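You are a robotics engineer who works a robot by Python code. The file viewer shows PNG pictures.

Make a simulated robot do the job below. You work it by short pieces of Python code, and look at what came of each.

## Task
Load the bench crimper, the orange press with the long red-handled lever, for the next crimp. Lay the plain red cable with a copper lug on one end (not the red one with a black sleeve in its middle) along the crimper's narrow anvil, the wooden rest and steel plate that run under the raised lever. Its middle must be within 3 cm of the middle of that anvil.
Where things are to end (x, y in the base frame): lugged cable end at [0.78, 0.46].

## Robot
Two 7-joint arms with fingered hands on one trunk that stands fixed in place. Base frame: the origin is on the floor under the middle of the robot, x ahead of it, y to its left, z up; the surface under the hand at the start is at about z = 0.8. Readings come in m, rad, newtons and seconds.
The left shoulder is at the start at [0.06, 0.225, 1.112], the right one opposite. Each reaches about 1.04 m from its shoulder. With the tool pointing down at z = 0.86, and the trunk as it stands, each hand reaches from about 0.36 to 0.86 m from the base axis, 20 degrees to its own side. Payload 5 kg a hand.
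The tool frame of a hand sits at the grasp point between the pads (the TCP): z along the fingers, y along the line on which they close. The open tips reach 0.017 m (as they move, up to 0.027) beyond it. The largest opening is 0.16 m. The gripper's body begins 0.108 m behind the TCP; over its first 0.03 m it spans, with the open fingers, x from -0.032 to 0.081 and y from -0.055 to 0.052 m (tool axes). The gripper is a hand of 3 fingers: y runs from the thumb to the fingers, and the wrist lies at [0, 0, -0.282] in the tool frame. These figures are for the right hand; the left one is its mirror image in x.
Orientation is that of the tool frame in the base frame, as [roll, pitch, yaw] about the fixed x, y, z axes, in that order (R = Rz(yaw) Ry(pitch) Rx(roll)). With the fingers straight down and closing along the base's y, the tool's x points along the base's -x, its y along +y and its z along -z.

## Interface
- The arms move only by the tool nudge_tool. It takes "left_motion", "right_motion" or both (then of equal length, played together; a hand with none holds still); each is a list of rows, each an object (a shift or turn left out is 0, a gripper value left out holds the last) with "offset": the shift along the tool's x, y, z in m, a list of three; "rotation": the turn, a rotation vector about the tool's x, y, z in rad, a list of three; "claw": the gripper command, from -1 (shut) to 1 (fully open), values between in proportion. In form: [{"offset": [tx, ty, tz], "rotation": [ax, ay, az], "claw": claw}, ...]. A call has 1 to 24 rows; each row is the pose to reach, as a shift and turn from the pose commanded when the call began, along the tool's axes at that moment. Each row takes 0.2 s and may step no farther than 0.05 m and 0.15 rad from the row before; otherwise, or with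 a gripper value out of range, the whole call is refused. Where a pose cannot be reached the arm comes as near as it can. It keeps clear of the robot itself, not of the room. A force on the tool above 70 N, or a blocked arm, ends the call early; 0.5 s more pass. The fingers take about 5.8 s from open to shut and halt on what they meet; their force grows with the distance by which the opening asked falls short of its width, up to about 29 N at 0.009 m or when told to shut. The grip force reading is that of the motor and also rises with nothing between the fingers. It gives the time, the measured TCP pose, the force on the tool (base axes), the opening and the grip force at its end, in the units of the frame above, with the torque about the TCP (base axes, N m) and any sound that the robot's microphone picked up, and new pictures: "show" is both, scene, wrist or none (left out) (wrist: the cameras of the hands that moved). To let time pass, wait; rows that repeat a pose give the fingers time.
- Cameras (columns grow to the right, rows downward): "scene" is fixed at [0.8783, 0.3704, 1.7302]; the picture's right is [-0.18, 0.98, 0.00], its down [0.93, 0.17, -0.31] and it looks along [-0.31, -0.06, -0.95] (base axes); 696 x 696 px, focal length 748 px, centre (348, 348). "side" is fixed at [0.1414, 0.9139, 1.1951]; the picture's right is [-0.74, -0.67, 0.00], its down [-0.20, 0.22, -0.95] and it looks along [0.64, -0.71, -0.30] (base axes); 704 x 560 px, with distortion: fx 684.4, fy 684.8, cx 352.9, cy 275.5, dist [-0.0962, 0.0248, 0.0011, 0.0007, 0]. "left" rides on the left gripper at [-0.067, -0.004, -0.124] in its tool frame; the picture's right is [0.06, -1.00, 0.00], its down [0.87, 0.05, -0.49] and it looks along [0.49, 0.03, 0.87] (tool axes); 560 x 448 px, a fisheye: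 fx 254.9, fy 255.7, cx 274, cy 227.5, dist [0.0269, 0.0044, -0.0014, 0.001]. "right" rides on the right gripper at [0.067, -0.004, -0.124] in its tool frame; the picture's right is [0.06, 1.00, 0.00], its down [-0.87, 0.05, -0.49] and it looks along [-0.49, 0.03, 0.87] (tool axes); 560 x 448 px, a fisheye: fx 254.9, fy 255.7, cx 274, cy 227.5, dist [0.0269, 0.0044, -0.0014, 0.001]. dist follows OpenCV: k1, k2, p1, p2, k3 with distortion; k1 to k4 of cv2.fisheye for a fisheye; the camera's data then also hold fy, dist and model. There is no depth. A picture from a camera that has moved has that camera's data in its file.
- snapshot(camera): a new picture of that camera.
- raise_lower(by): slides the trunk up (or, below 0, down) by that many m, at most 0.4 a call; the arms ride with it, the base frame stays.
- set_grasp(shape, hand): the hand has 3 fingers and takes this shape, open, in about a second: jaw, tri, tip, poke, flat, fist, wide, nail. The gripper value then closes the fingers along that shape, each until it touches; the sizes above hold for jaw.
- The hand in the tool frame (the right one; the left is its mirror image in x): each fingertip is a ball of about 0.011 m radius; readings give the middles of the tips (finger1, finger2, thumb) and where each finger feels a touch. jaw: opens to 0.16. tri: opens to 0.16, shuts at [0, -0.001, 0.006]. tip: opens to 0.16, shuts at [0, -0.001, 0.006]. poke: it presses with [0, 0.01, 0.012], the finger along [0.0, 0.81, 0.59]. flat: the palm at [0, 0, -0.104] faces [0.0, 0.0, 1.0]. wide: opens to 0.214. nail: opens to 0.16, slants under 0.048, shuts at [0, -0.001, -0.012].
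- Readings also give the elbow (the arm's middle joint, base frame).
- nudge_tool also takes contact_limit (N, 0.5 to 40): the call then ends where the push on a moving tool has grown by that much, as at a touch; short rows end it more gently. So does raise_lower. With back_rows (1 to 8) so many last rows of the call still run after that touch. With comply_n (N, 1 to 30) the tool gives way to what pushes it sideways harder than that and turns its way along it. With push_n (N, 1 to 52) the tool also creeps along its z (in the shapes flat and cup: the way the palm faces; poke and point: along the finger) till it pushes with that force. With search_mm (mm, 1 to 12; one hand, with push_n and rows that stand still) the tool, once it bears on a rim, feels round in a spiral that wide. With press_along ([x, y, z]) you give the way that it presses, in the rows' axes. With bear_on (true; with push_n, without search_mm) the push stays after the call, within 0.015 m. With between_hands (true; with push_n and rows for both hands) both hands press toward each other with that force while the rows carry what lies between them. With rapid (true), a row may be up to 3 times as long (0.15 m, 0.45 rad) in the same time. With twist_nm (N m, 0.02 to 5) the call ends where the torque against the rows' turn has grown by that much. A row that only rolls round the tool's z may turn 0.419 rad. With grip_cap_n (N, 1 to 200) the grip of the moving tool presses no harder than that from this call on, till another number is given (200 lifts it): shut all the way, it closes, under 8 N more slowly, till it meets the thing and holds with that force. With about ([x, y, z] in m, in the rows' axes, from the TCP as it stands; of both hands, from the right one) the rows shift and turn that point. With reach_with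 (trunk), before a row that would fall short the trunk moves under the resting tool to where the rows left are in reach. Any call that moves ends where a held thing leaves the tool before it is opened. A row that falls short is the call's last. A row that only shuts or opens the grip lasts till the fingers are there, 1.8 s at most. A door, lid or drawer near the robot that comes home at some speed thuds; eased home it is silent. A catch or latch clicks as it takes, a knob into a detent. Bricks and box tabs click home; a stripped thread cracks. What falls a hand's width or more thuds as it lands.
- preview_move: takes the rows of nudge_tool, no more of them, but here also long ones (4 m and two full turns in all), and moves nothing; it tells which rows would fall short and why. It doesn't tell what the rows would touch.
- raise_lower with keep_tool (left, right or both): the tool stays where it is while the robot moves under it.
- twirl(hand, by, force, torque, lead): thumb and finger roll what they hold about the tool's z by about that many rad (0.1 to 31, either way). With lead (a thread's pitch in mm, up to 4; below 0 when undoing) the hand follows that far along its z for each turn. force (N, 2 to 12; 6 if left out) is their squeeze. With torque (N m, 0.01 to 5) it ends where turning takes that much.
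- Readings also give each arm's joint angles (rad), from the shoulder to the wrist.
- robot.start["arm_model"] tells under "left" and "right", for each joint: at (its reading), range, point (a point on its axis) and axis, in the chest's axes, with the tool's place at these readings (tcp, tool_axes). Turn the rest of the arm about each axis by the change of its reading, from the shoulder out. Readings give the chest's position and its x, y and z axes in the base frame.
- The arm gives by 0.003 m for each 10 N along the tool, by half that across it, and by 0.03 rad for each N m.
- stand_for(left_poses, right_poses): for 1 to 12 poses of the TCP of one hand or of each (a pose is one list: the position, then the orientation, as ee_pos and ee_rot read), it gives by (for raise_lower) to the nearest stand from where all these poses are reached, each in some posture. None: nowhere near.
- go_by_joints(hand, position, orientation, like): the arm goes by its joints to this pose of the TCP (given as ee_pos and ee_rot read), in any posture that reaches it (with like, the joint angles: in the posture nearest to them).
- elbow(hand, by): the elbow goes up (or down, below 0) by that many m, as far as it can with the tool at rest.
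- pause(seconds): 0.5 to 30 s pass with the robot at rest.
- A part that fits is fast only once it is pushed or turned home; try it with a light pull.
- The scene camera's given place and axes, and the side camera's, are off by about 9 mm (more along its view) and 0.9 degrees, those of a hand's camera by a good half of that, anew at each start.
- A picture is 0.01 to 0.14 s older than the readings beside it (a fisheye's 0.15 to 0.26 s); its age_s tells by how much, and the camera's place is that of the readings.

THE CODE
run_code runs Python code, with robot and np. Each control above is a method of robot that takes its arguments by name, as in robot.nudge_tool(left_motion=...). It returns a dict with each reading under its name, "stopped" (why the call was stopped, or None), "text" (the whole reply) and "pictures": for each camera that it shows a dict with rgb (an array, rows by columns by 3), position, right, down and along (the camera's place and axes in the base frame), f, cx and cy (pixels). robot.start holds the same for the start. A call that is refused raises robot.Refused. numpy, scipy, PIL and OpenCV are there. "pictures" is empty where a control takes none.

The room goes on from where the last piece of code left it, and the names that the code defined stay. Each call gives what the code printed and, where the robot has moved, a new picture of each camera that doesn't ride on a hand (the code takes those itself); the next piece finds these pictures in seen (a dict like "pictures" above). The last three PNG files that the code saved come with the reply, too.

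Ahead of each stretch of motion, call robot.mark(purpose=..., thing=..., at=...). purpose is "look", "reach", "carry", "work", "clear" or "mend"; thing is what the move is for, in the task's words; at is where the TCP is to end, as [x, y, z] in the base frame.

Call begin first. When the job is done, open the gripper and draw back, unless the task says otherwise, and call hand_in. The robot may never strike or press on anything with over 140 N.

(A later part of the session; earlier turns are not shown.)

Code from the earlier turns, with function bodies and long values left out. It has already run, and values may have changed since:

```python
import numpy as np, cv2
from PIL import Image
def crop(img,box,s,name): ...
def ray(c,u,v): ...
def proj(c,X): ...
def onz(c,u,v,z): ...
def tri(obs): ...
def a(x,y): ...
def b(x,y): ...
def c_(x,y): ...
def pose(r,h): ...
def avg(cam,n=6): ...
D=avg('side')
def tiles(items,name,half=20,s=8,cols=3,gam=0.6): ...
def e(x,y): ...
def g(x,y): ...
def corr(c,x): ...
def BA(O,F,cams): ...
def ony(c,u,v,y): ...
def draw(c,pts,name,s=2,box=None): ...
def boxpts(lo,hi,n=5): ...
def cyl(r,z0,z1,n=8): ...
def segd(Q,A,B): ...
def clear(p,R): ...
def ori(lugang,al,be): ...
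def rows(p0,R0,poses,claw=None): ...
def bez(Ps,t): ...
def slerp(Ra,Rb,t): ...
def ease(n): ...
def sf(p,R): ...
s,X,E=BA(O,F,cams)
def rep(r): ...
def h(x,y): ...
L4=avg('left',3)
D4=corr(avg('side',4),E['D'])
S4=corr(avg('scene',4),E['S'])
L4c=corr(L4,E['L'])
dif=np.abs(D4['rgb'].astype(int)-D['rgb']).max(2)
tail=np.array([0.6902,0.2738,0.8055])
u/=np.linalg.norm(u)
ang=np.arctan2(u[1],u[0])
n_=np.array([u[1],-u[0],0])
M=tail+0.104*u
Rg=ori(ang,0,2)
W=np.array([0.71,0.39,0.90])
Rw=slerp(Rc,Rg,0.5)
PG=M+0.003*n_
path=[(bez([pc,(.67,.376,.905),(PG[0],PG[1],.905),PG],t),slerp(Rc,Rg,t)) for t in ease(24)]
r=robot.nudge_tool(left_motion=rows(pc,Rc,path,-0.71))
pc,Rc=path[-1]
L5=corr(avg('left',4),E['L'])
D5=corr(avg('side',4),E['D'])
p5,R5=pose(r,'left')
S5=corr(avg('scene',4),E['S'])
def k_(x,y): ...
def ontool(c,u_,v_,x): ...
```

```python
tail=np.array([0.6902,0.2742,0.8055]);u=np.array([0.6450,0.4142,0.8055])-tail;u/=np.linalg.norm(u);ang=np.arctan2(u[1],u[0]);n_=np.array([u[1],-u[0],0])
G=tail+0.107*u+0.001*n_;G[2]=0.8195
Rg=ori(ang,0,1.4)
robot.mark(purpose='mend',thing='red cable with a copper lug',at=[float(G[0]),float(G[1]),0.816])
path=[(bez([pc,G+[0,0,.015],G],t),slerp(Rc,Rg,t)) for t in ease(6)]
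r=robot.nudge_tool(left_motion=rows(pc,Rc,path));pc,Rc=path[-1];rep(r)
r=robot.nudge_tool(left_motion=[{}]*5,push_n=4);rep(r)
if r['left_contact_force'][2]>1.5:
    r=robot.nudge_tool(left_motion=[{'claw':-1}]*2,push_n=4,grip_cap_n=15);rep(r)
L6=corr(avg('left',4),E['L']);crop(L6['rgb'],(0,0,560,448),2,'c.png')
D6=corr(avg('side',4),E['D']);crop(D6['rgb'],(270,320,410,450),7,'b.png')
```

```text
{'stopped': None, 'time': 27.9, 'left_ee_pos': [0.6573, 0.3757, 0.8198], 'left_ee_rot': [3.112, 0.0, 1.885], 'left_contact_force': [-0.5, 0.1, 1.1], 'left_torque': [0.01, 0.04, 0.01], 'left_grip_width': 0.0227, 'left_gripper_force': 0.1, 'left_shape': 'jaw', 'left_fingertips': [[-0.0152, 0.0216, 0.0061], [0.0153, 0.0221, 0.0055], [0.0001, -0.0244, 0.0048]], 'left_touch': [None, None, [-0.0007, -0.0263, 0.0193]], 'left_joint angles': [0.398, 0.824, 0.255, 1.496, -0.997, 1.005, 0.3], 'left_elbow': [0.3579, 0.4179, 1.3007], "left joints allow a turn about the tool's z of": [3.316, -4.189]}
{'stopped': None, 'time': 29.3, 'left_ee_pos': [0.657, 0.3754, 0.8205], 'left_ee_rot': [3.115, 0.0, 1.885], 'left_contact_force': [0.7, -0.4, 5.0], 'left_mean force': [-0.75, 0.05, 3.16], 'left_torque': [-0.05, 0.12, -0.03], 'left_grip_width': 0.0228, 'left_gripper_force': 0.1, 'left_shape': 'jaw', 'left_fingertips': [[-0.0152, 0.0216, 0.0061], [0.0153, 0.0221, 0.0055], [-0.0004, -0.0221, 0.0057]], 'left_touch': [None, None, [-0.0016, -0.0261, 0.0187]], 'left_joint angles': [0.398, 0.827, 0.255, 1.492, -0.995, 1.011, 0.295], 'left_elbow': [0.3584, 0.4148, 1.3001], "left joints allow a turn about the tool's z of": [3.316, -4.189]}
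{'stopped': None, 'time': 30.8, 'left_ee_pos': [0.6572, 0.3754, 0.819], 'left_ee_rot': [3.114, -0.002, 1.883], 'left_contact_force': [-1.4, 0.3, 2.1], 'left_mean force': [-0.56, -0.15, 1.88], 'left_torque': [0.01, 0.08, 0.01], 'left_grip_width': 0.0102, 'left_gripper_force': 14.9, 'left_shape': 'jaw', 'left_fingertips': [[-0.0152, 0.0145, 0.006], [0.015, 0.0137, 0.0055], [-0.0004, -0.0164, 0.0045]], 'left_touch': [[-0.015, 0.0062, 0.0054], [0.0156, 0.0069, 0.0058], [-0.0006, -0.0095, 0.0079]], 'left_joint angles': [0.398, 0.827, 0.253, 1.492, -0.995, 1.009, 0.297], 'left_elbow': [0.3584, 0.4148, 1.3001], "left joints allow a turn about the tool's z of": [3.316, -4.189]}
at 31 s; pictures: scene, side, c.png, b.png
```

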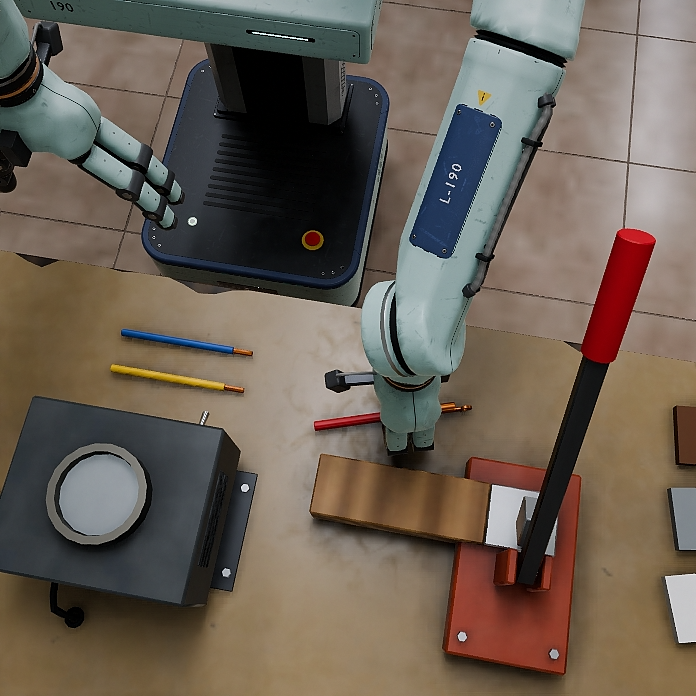

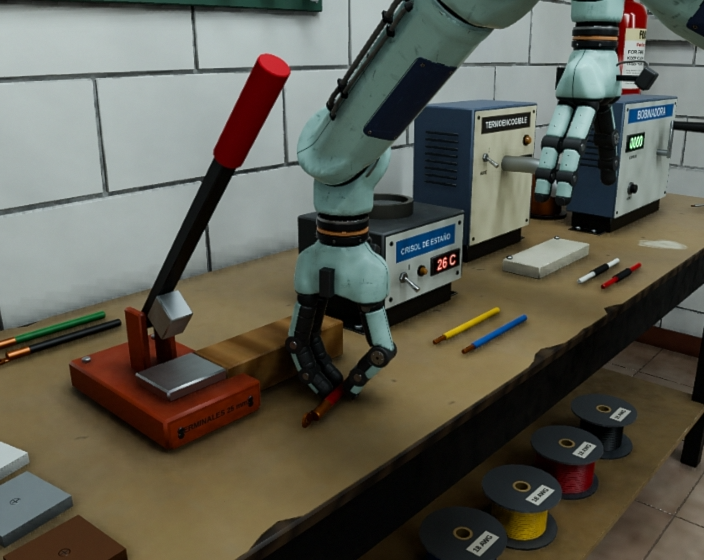

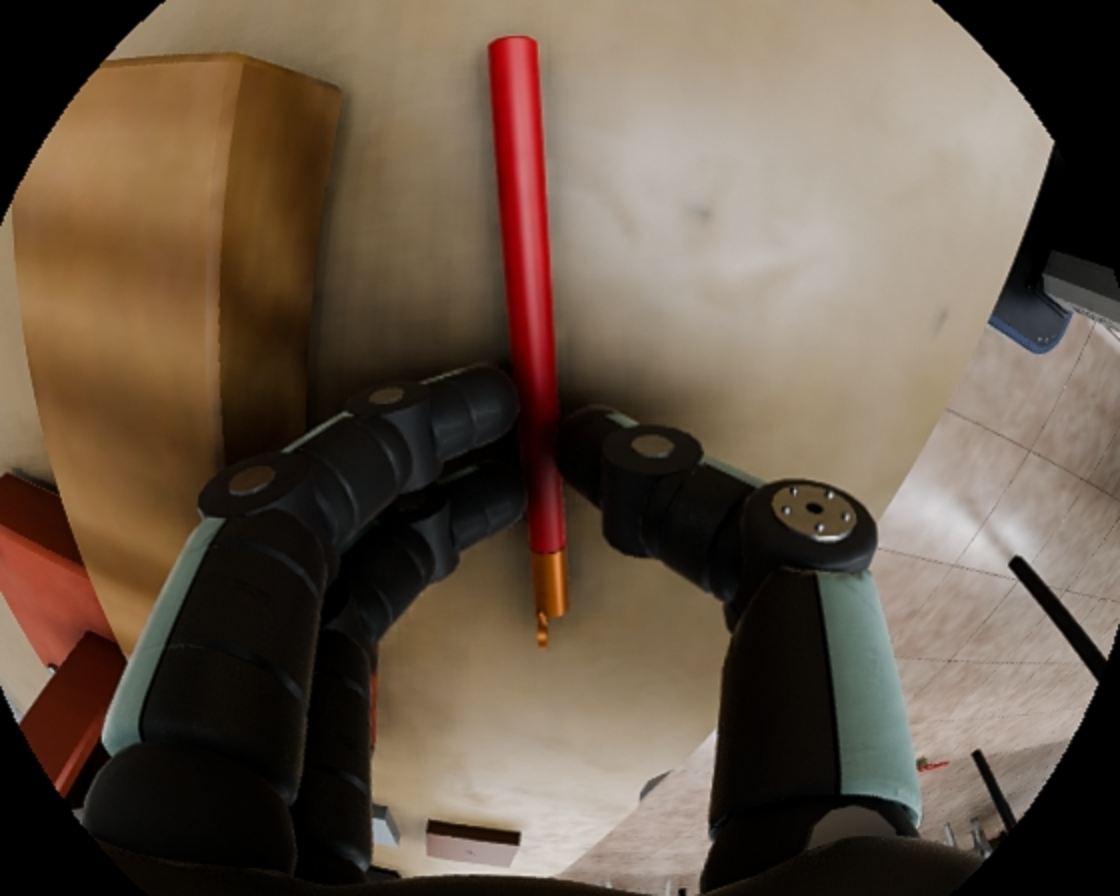

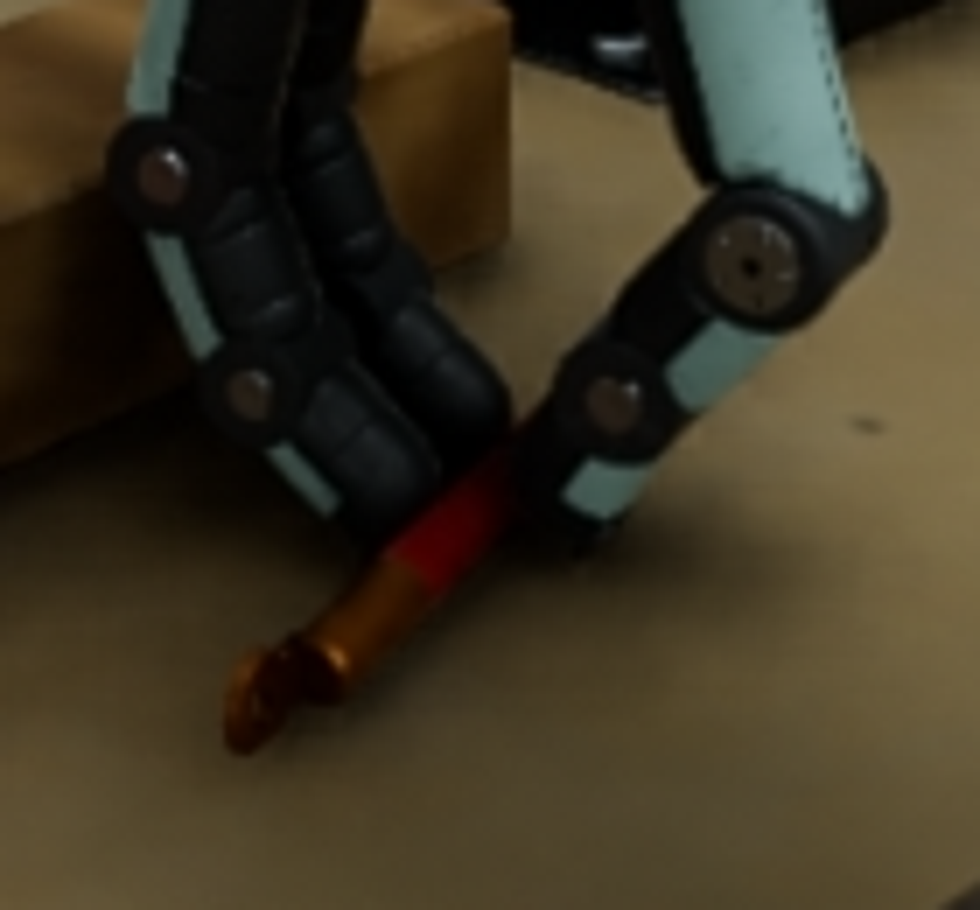

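```python
pc=G+np.array([0,0,-0.001]);Rc=Rg
robot.mark(purpose='carry',thing='red cable with a copper lug',at=[0.76,0.45,0.872])
path=[(pc+[0,0,z],Rc) for z in (.002,.004,.006)]
r=robot.nudge_tool(left_motion=rows(pc,Rc,path));pc,Rc=path[-1];rep(r)
La=avg('left',4)
r=robot.pause(seconds=3);rep(r)
Lb=avg('left',4)
def strip(ims,name,box=(235,5,305,335),s=3):
    out=np.concatenate([im['rgb'][box[1]:box[3],box[0]:box[2]] for im in ims],1)
    Image.fromarray(out).resize((out.shape[1]*s,out.shape[0]*s),Image.BICUBIC).save(name)
strip([L6,La,Lb],'c.png')
def meas(c):
    im=c['rgb'].astype(float);red=np.clip(((im[...,0]-im[...,1])/(im[...,0]+im[...,1]+5)-.42)/.25,0,1)[:300,235:305]
    rowsum=red.sum(1);ys=np.where(rowsum>6)[0]
    return ys.min(),ys.max(),[round(float(rowsum[a_:b_].mean()),2) for a_,b_ in ((30,60),(100,150),(250,270))],round(float(red[:40].sum()),1)
for c in (L6,La,Lb):print(meas(c))
```

```text
{'stopped': None, 'time': 31.7, 'left_ee_pos': [0.6573, 0.3757, 0.8229], 'left_ee_rot': [3.114, -0.002, 1.883], 'left_contact_force': [0.6, 0.2, -1.1], 'left_torque': [0.03, 0.02, -0.02], 'left_grip_width': 0.0102, 'left_gripper_force': 14.7, 'left_shape': 'jaw', 'left_fingertips': [[-0.0152, 0.0145, 0.006], [0.015, 0.0137, 0.0055], [-0.0004, -0.0164, 0.0045]], 'left_touch': [[-0.0151, 0.0063, 0.0057], [0.0154, 0.0056, 0.0057], [0.0001, -0.0072, 0.0056]], 'left_joint angles': [0.396, 0.819, 0.255, 1.496, -0.993, 1.014, 0.293], 'left_elbow': [0.359, 0.4186, 1.304], "left joints allow a turn about the tool's z of": [3.316, -4.189]}
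{'stopped': None, 'time': 34.7, 'left_ee_pos': [0.6574, 0.3757, 0.8229], 'left_ee_rot': [3.114, -0.002, 1.883], 'left_contact_force': [0.3, -0.1, -0.6], 'left_mean force': [0.03, -0.04, -0.42], 'left_torque': [0.01, 0.01, 0.03], 'left_grip_width': 0.0102, 'left_gripper_force': 14.3, 'left_shape': 'jaw', 'left_fingertips': [[-0.0152, 0.0145, 0.006], [0.015, 0.0137, 0.0055], [-0.0004, -0.0164, 0.0045]], 'left_touch': [[-0.0151, 0.0061, 0.0062], [0.0156, 0.0064, 0.0065], [0.0001, -0.007, 0.0047]], 'left_joint angles': [0.396, 0.819, 0.255, 1.494, -0.993, 1.014, 0.293], 'left_elbow': [0.359, 0.4186, 1.304]}
(np.int64(20), np.int64(276), [14.49, 14.76, 13.7], 296.7)
(np.int64(19), np.int64(276), [14.4, 14.77, 12.74], 292.0)
(np.int64(19), np.int64(276), [14.4, 14.75, 12.95], 290.8)
at 35 s; pictures: scene, side, c.png
```

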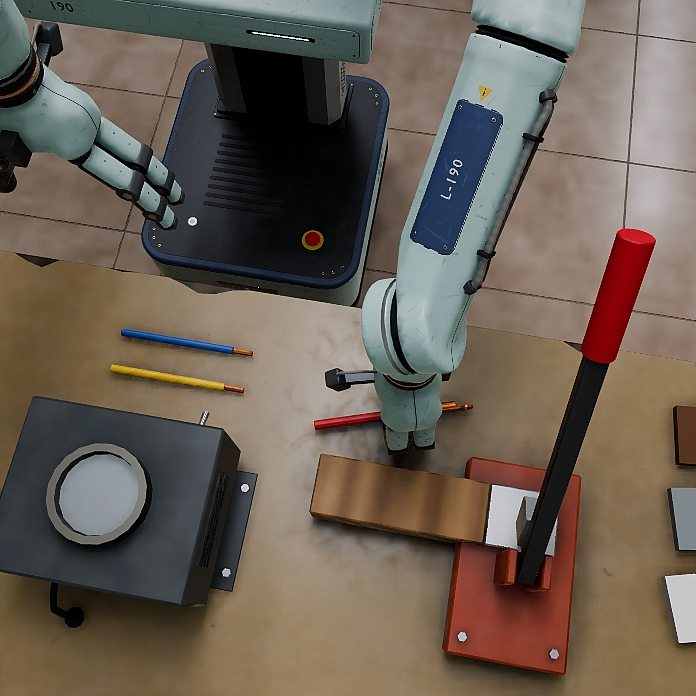

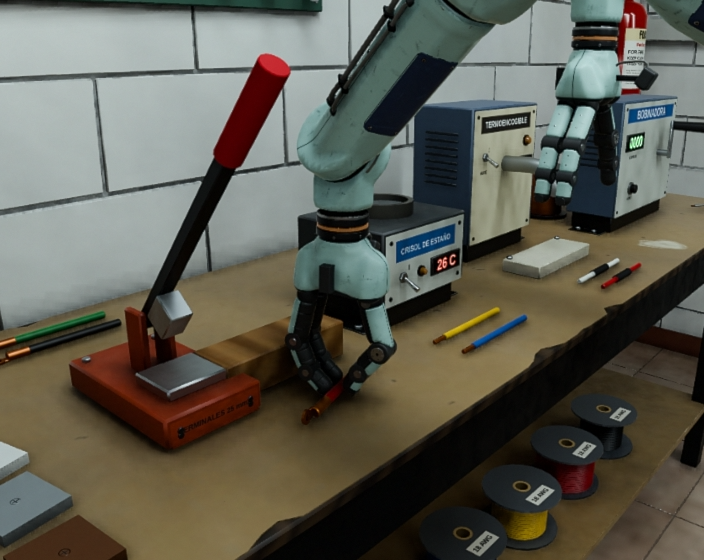

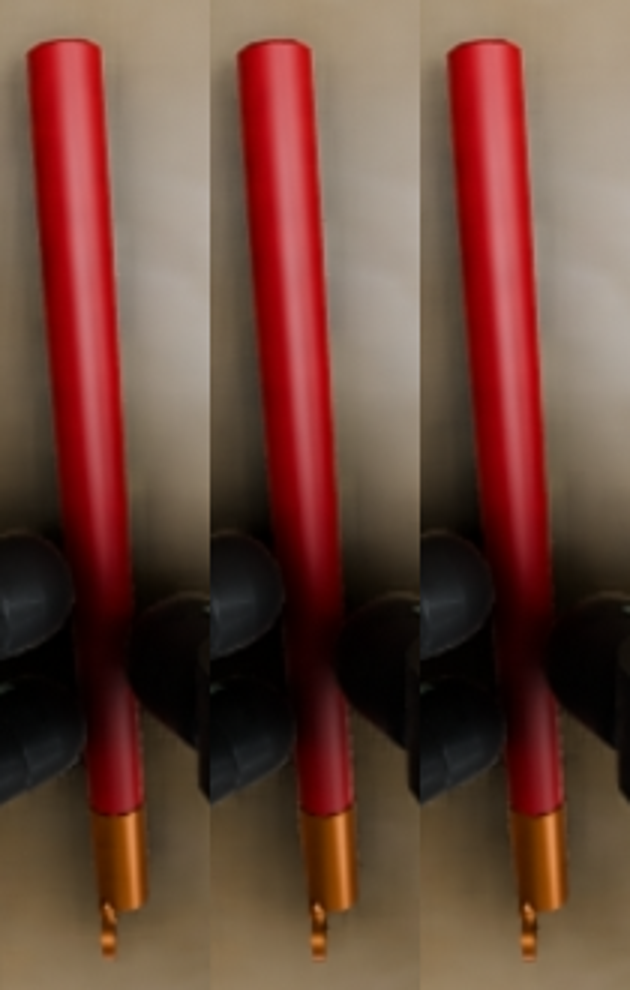

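```python
A=np.array([0.757,0.451,0.878]);Ra=ori(np.pi/2,0,2)
path=[(bez([pc,pc+[0,0,.06],(.675,.40,.897),(.75,.43,.889),A],t),slerp(Rc,Ra,t)) for t in ease(24)]
ok=True
for p,R in path:
    q=p+np.linspace([-.107,.007,.019],[.093,.007,.019],21)@R.T
    over=q[:,0]>0.722
    if over.any() and q[over,2].min()<0.858: ok=False
    if min(clear(p,R).values())<0.012: ok=False
print(ok,clear(A,Ra),max(p[2] for p,R in path))
pv=robot.preview_move(left_motion=rows(pc,Rc,path))['text'];print(pv)
if ok and pv.startswith('every'):
    robot.mark(purpose='carry',thing='red cable with a copper lug',at=[0.757,0.452,0.871])
    r=robot.nudge_tool(left_motion=rows(pc,Rc,path));pc,Rc=path[-1];rep(r)
    L7=corr(avg('left',4),E['L']);crop(L7['rgb'],(0,0,560,448),2,'c.png');print(meas(L7))
    D7=corr(avg('side',4),E['D']);crop(D7['rgb'],(110,220,360,420),4,'b.png')
```

```text
True {'cam': 0.096, 'box': 0.018, 'body': 0.031, 'wrist': 0.04, 'fing': 0.038} 0.8880569400681287
every row is in reach
left fingertips at the last pose, as now bent (base frame): [[0.77, 0.435, 0.872], [0.77, 0.465, 0.872], [0.74, 0.45, 0.873]]
{'stopped': None, 'time': 39.9, 'left_ee_pos': [0.7554, 0.4508, 0.8765], 'left_ee_rot': [3.107, 0.001, 1.578], 'left_contact_force': [0.4, -1.4, -0.7], 'left_torque': [0.03, 0.0, 0.0], 'left_grip_width': 0.0103, 'left_gripper_force': 14.9, 'left_shape': 'jaw', 'left_fingertips': [[-0.0152, 0.0145, 0.006], [0.015, 0.0137, 0.0055], [-0.0004, -0.0164, 0.0045]], 'left_touch': [[-0.0146, 0.0053, 0.0063], [0.0153, 0.0064, 0.0057], [-0.0001, -0.0069, 0.0048]], 'left_joint angles': [0.377, 1.026, 0.26, 0.827, -1.007, 1.457, -0.492], 'left_elbow': [0.4002, 0.4039, 1.2332], "left joints allow a turn about the tool's z of": [2.443, -3.665]}
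(np.int64(19), np.int64(276), [13.29, 15.34, 15.02], 264.6)
at 40 s; pictures: scene, side, c.png, b.png
```

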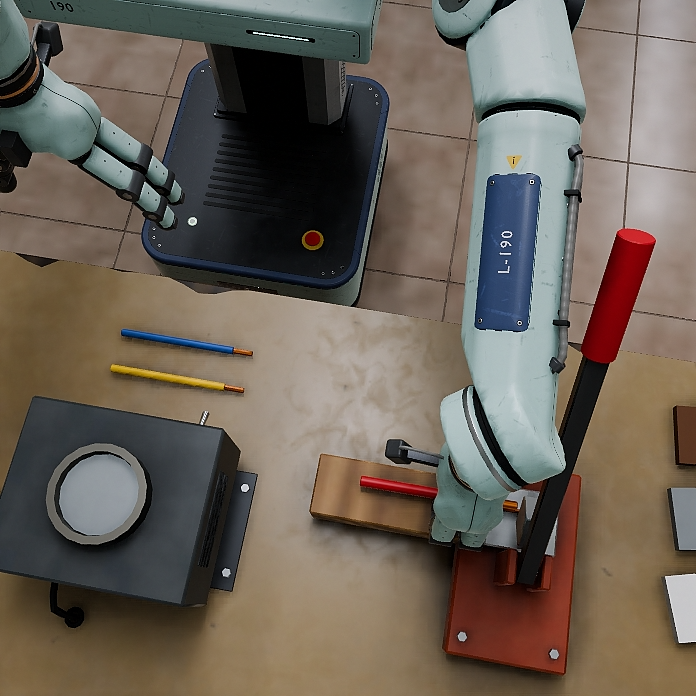

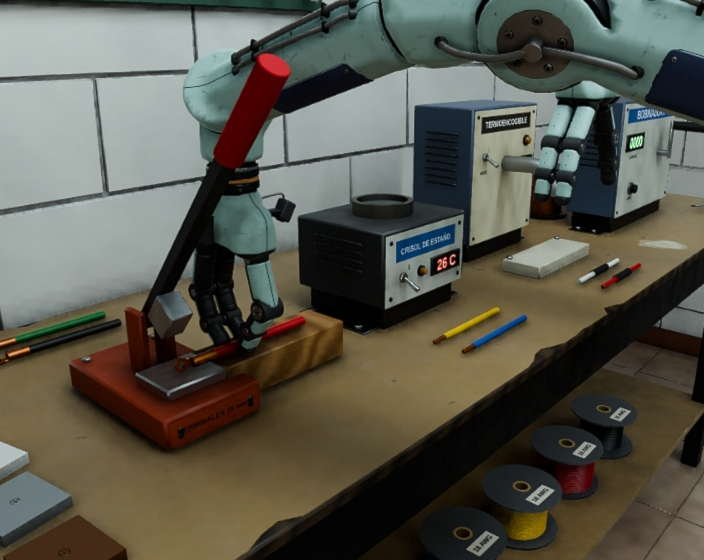

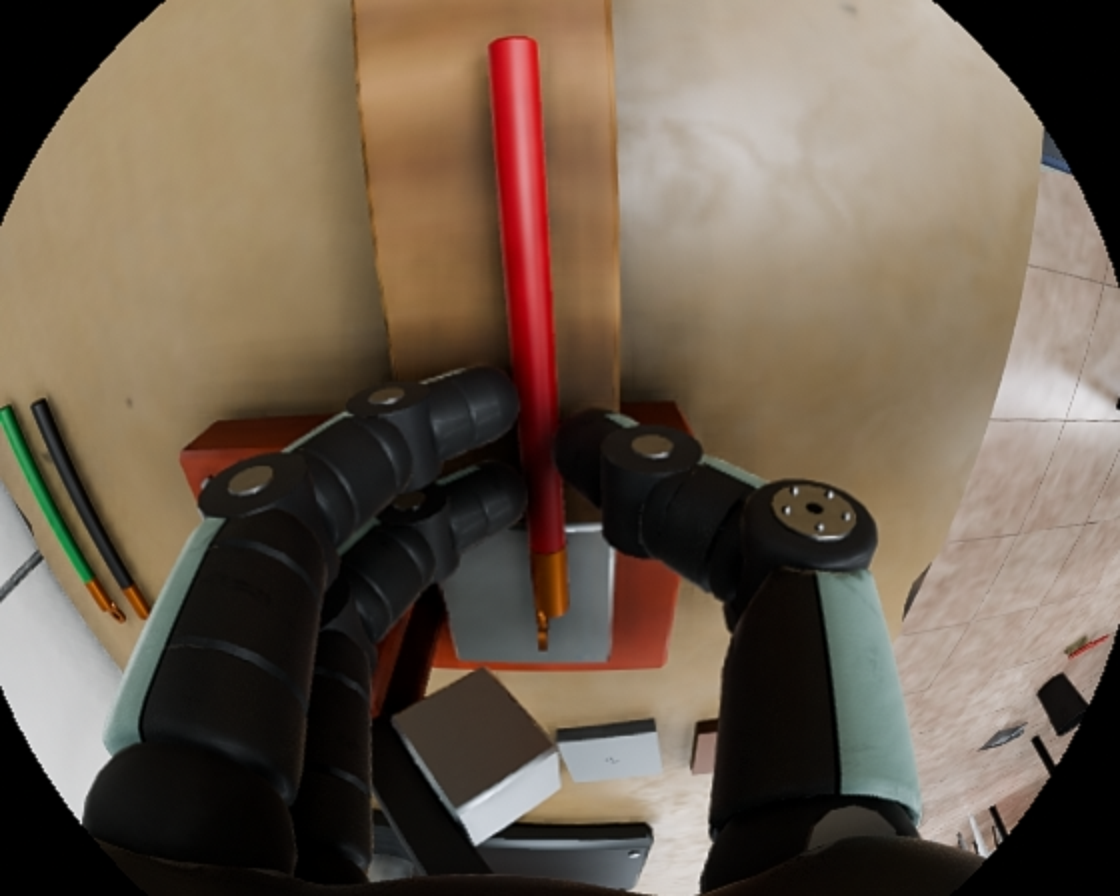

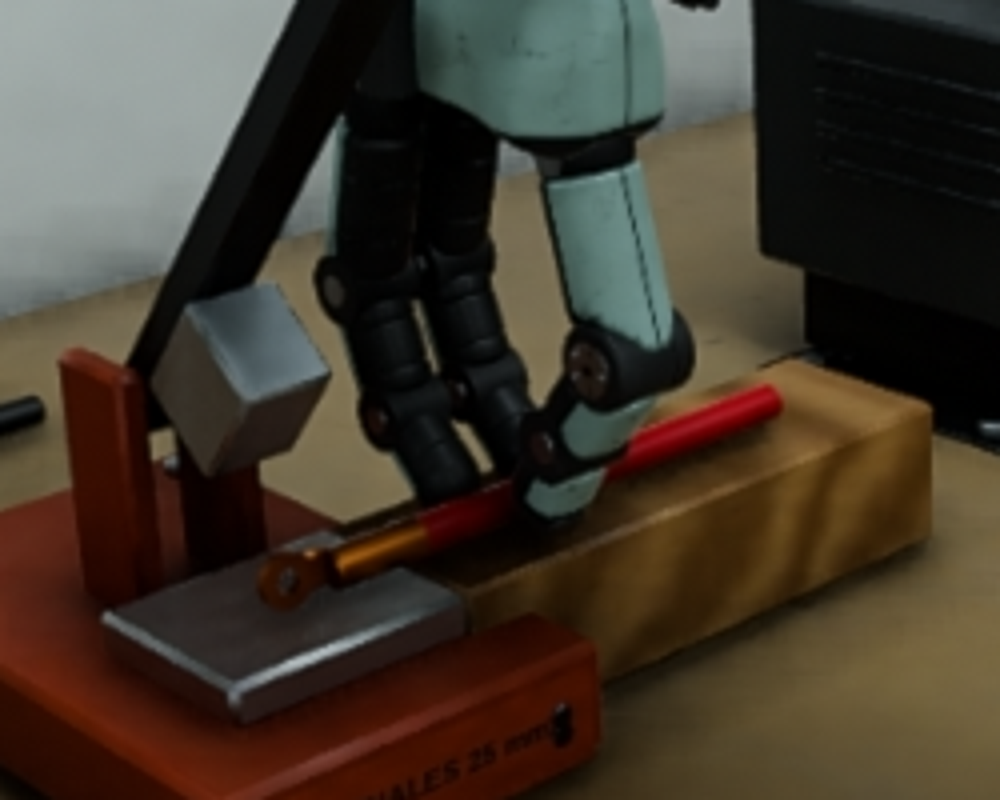

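```python
p7,R7=pose(r,'left')
robot.mark(purpose='carry',thing='red cable with a copper lug',at=[0.756,0.451,0.871])
path=[(pc+[0,0,-z],Rc) for z in (.002,.0035,.005,.006,.007,.008,.009)]
r=robot.nudge_tool(left_motion=rows(pc,Rc,path),contact_limit=2.5);rep(r)
if r['stopped'] or r['left_contact_force'][2]>1:
    r=robot.nudge_tool(left_motion=[{'claw':-0.64}]);rep(r)
L8=corr(avg('left',4),E['L']);crop(L8['rgb'],(0,0,560,448),2,'c.png')
D8=corr(avg('side',4),E['D']);crop(D8['rgb'],(110,220,360,420),4,'b.png')
```

```text
{'stopped': "stopped in row 4 (left hand): the force on the tool changed by as much as was asked; the commanded pose now lies on the row's line, as far along as the tool got", 'time': 41.2, 'left_ee_pos': [0.7543, 0.4509, 0.8735], 'left_ee_rot': [3.11, -0.001, 1.576], 'left_contact_force': [0.0, -0.3, 1.4], 'left_torque': [0.04, 0.02, -0.01], 'left_grip_width': 0.0104, 'left_gripper_force': 15.4, 'left_shape': 'jaw', 'left_fingertips': [[-0.0153, 0.0142, 0.0048], [0.0143, 0.015, 0.0045], [-0.0004, -0.0164, 0.0045]], 'left_touch': [[-0.0146, 0.0062, 0.0061], [0.0153, 0.0051, 0.0066], [0.0002, -0.008, 0.0067]], 'left_joint angles': [0.377, 1.031, 0.258, 0.826, -1.007, 1.454, -0.49], 'left_elbow': [0.3993, 0.4059, 1.2299], "left joints allow a turn about the tool's z of": [2.443, -3.665]}
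{'stopped': None, 'time': 42.8, 'left_ee_pos': [0.7546, 0.4497, 0.8728], 'left_ee_rot': [3.105, 0.002, 1.576], 'left_contact_force': [1.6, 0.0, -0.2], 'left_mean force': [0.28, 0.2, 0.31], 'left_torque': [-0.02, 0.01, 0.01], 'left_grip_width': 0.0302, 'left_gripper_force': 0.1, 'left_shape': 'jaw', 'left_fingertips': [[-0.015, 0.0241, 0.0054], [0.0148, 0.0234, 0.0059], [-0.0004, -0.0269, 0.0036]], 'left_joint angles': [0.377, 1.031, 0.258, 0.827, -1.005, 1.452, -0.489], 'left_elbow': [0.4022, 0.4011, 1.2321], "left joints allow a turn about the tool's z of": [2.443, -3.665]}
at 43 s; pictures: scene, side, c.png, b.png
```

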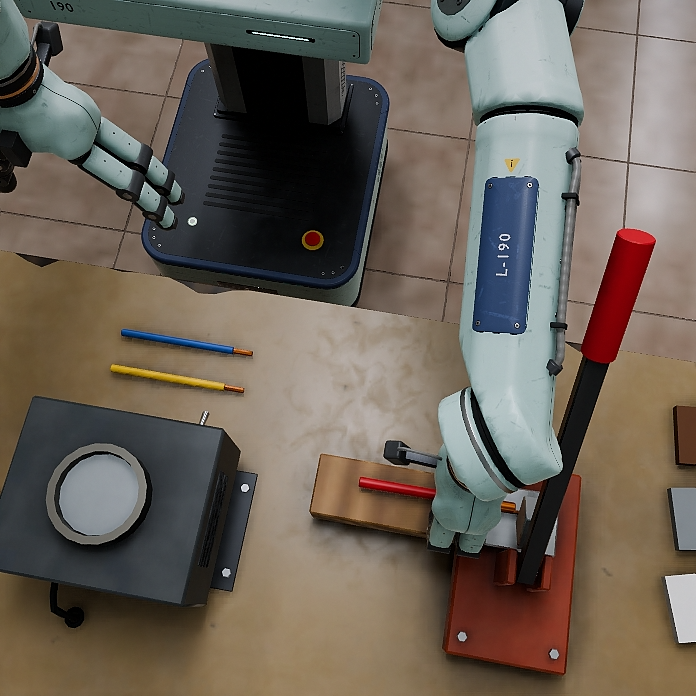

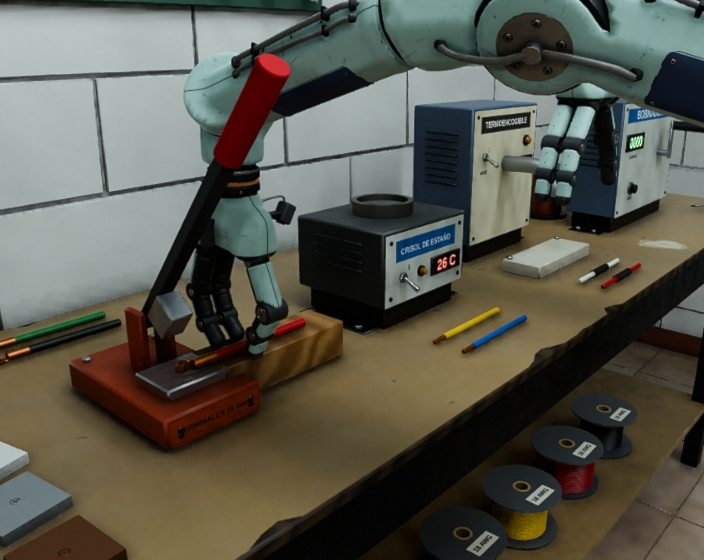

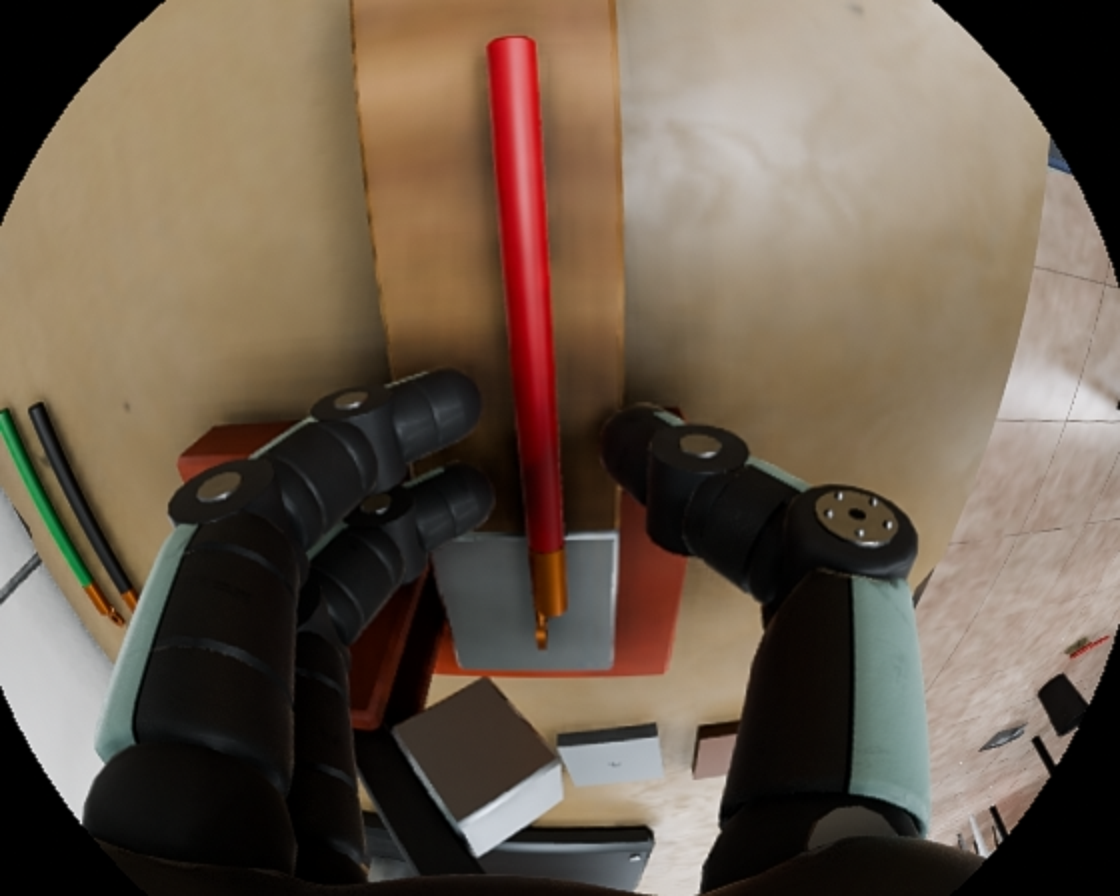

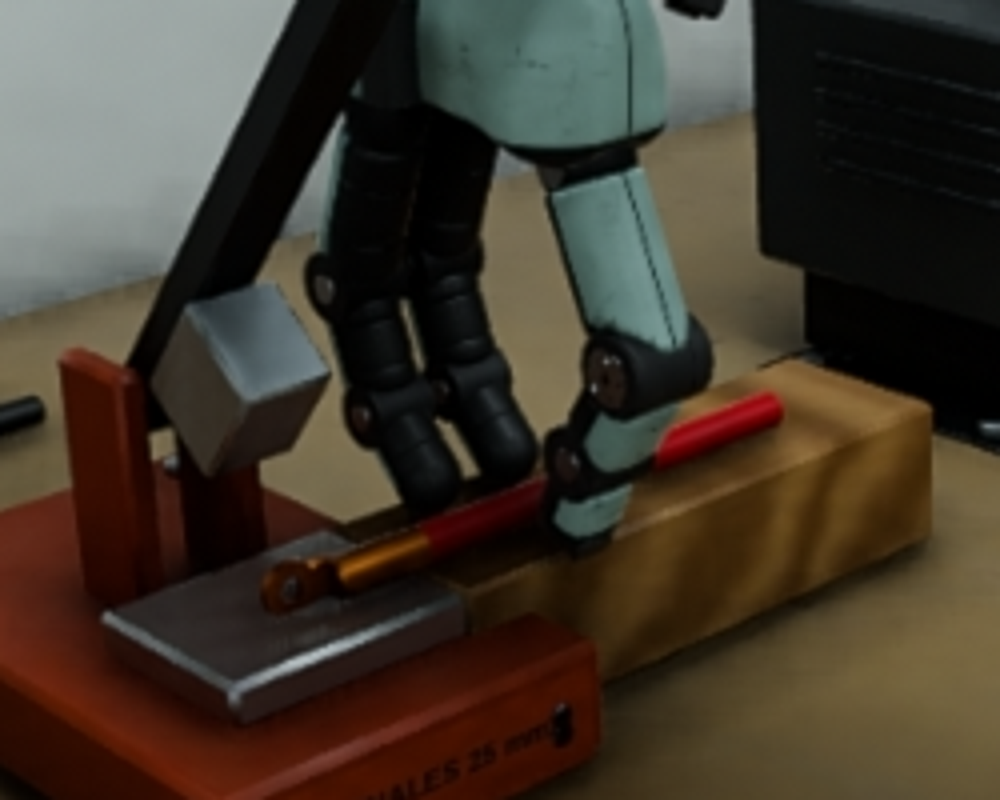

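```python
p8,R8=pose(r,'left');pc=A+np.array([0,0,-0.004]);Rc=Ra
th=np.array(r['left_fingertips'][2]);T0=pc+Rc@th
S_=[2,5,8,10,12,14,16,18,20,22,24,25.5,26]
H_=np.interp(S_,[0,3,8.5,11.5,15.5,20.5,24.5,25.5,26],[0,.8,1.0,2.7,4.9,6.9,8.3,9.5,12])
path=[]
for s_,h_ in zip(S_,H_):
    R=ori(np.pi/2,0,2+3.5*s_/26);path.append((T0+[s_/1e3,0,h_/1e3]-R@th,R))
print(clear(*path[-1]))
pv=robot.preview_move(left_motion=rows(pc,Rc,path))['text'];print(pv)
if pv.startswith('every'):
    robot.mark(purpose='mend',thing='red cable with a copper lug',at=[float(v) for v in path[-1][0]])
    r=robot.nudge_tool(left_motion=rows(pc,Rc,path),contact_limit=8);rep(r)
    if not r['stopped']: pc,Rc=path[-1]
L9=corr(avg('left',4),E['L']);crop(L9['rgb'],(0,0,560,448),2,'c.png')
D9=corr(avg('side',4),E['D']);crop(D9['rgb'],(110,220,360,420),4,'b.png')
```

```text
{'cam': 0.097, 'box': 0.023, 'body': 0.031, 'wrist': 0.05, 'fing': 0.038}
every row is in reach
left fingertips at the last pose, as now bent (base frame): [[0.806, 0.435, 0.884], [0.806, 0.465, 0.884], [0.755, 0.45, 0.881]]
{'stopped': None, 'time': 45.8, 'left_ee_pos': [0.7804, 0.4505, 0.8873], 'left_ee_rot': [3.047, 0.0, 1.571], 'left_contact_force': [-0.7, 0.0, -0.9], 'left_torque': [0.02, -0.02, 0.02], 'left_grip_width': 0.0296, 'left_gripper_force': 0.0, 'left_shape': 'jaw', 'left_fingertips': [[-0.015, 0.0241, 0.0054], [0.0148, 0.0234, 0.0059], [0.0002, -0.0264, 0.0039]], 'left_joint angles': [0.36, 1.054, 0.264, 0.744, -0.998, 1.45, -0.517], 'left_elbow': [0.4071, 0.3934, 1.2242], "left joints allow a turn about the tool's z of": [2.443, -3.665]}
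at 46 s; pictures: scene, side, c.png, b.png
```

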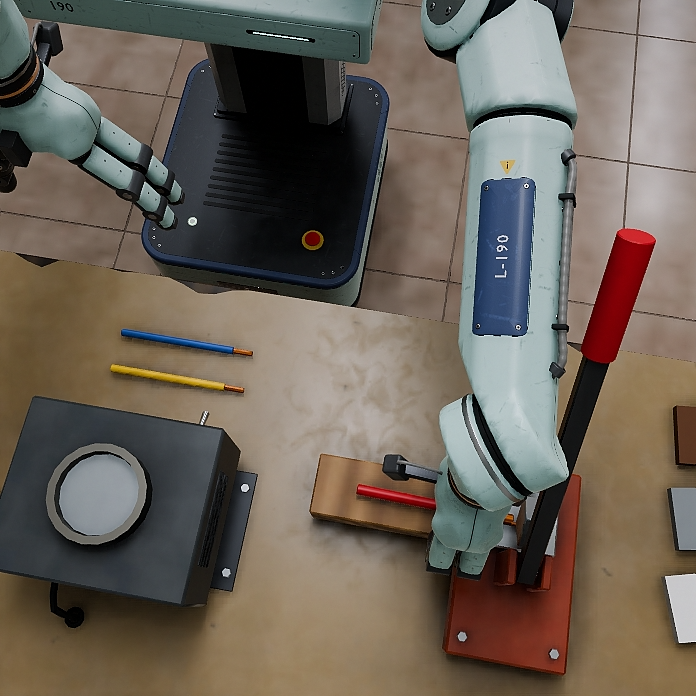

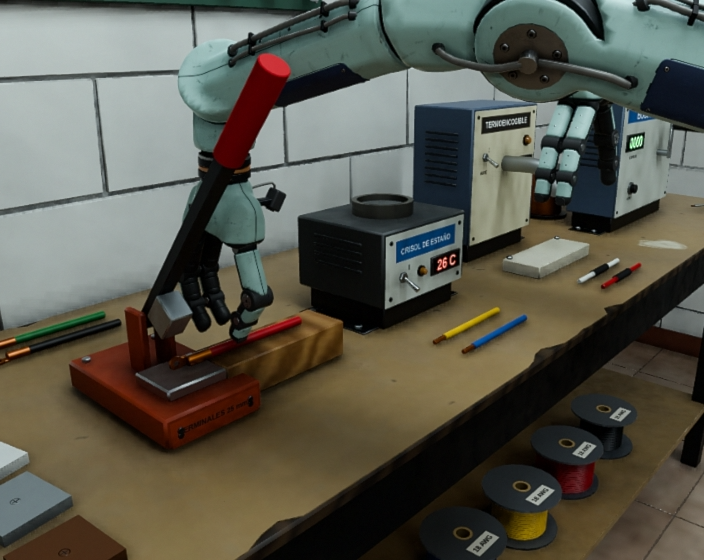

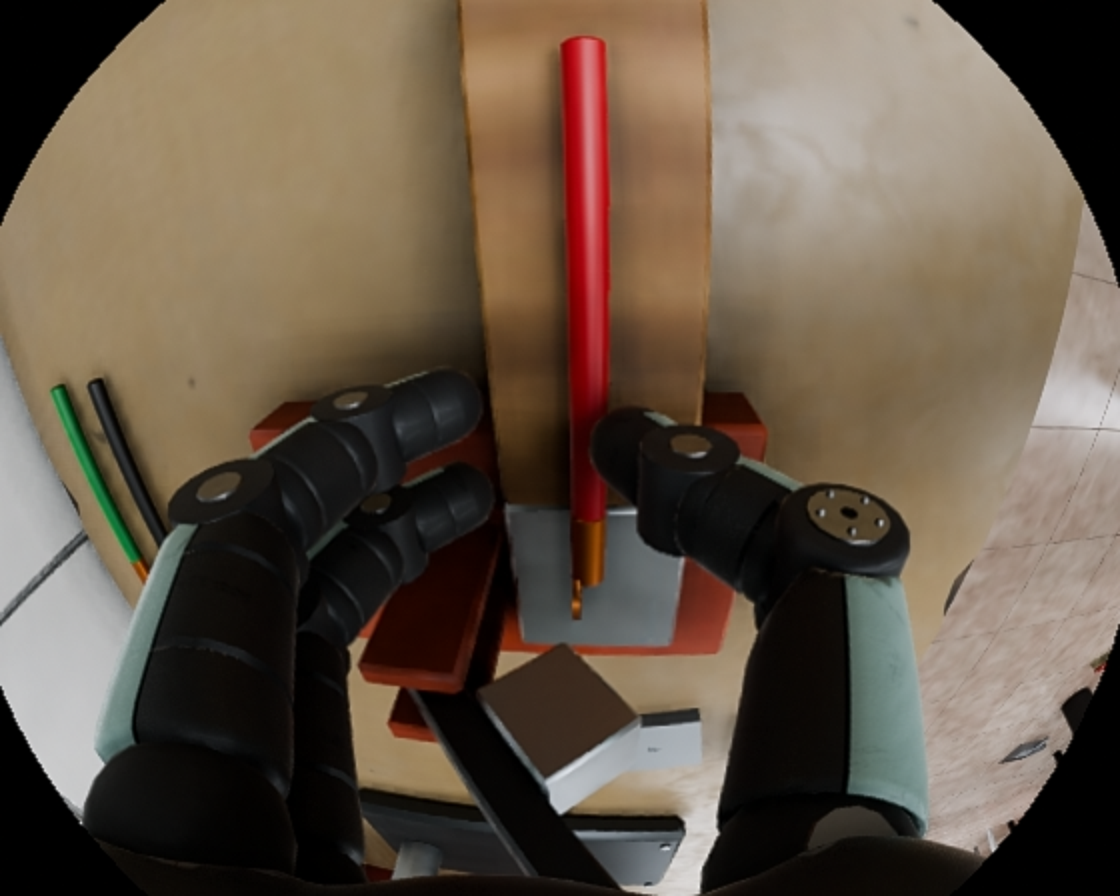

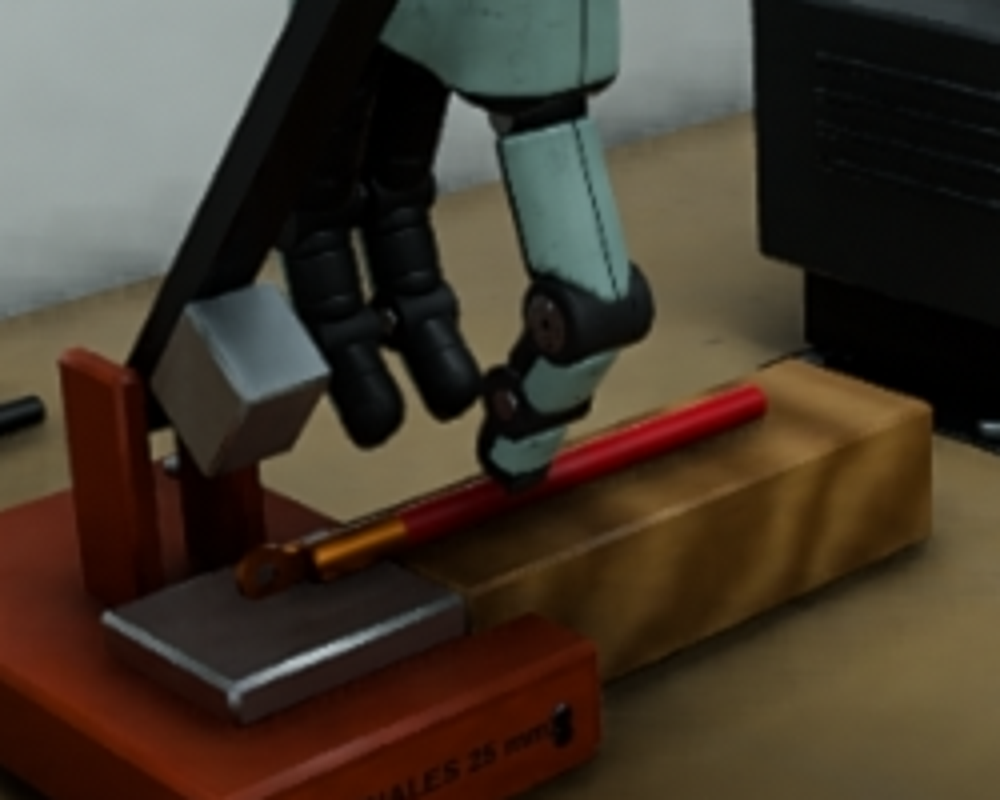

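```python
for uv in [(583,44),(588,250),(589,521)]: print(onz(L9,*c_(*uv),.8595))
for uv in [(462,44),(710,44),(506,506),(522,644),(672,644)]: print('anvil',onz(L9,*c_(*uv),.853))
Rb=ori(np.pi/2,0,7);f0=pc+Rc@np.array([0,.024,.0057]);f1=np.array([0.776,0.440,0.8835])
n=14;path=[]
for i in range(1,n+1):
    t=min(i/12,1);R=slerp(Rc,Rb,t);fy=.024+(.056-.024)*t
    f=bez([f0,f0+[0,-.006,.004],f0+[-.006,-.01,.005],f1],i/n);path.append((f-R@[0,fy,.0057],R))
print(path[-1][0],[min(clear(p,R).values()) for p,R in path])
robot.mark(purpose='mend',thing='red cable with a copper lug',at=[float(v) for v in path[-1][0]])
r=robot.nudge_tool(left_motion=rows(pc,Rc,path,0.125));pc,Rc=path[-1];rep(r)
p,R=pose(r,'left');tp=p+np.array(r['left_fingertips'])@R.T;print(tp)
L10=corr(avg('left',4),E['L']);draw(L10,tp,'c.png')
D10=corr(avg('side',4),E['D']);crop(D10['rgb'],(110,220,360,420),4,'b.png')
```

```text
[0.7653 0.3411 0.8595]
[0.7666 0.3995 0.8595]
[0.7685 0.4931 0.8595]
anvil [0.7995 0.3356 0.853 ]
anvil [0.7301 0.3391 0.853 ]
anvil [0.7998 0.4915 0.853 ]
anvil [0.8009 0.5721 0.853 ]
anvil [0.7306 0.57   0.853 ]
[0.7197 0.44   0.8823] [0.023, 0.023, 0.023, 0.024, 0.024, 0.025, 0.025, 0.026, 0.027, 0.027, 0.028, 0.028, 0.029, 0.029]
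{'stopped': None, 'time': 49.0, 'left_ee_pos': [0.7178, 0.4404, 0.8825], 'left_ee_rot': [3.018, 0.002, 1.57], 'left_contact_force': [0.3, 0.0, -0.5], 'left_torque': [-0.04, 0.03, -0.01], 'left_grip_width': 0.0886, 'left_gripper_force': 0.2, 'left_shape': 'jaw', 'left_fingertips': [[-0.0152, 0.0555, 0.0066], [0.0153, 0.0544, 0.0062], [0.0002, -0.0578, 0.0049]], 'left_joint angles': [0.45, 0.829, 0.293, 1.232, -0.946, 1.14, -0.271], 'left_elbow': [0.353, 0.4295, 1.2953], "left joints allow a turn about the tool's z of": [2.793, -4.712]}
[[0.7737 0.4252 0.8828]
 [0.7726 0.4557 0.883 ]
 [0.661  0.4406 0.8705]]
at 49 s; pictures: scene, side, c.png, b.png
```

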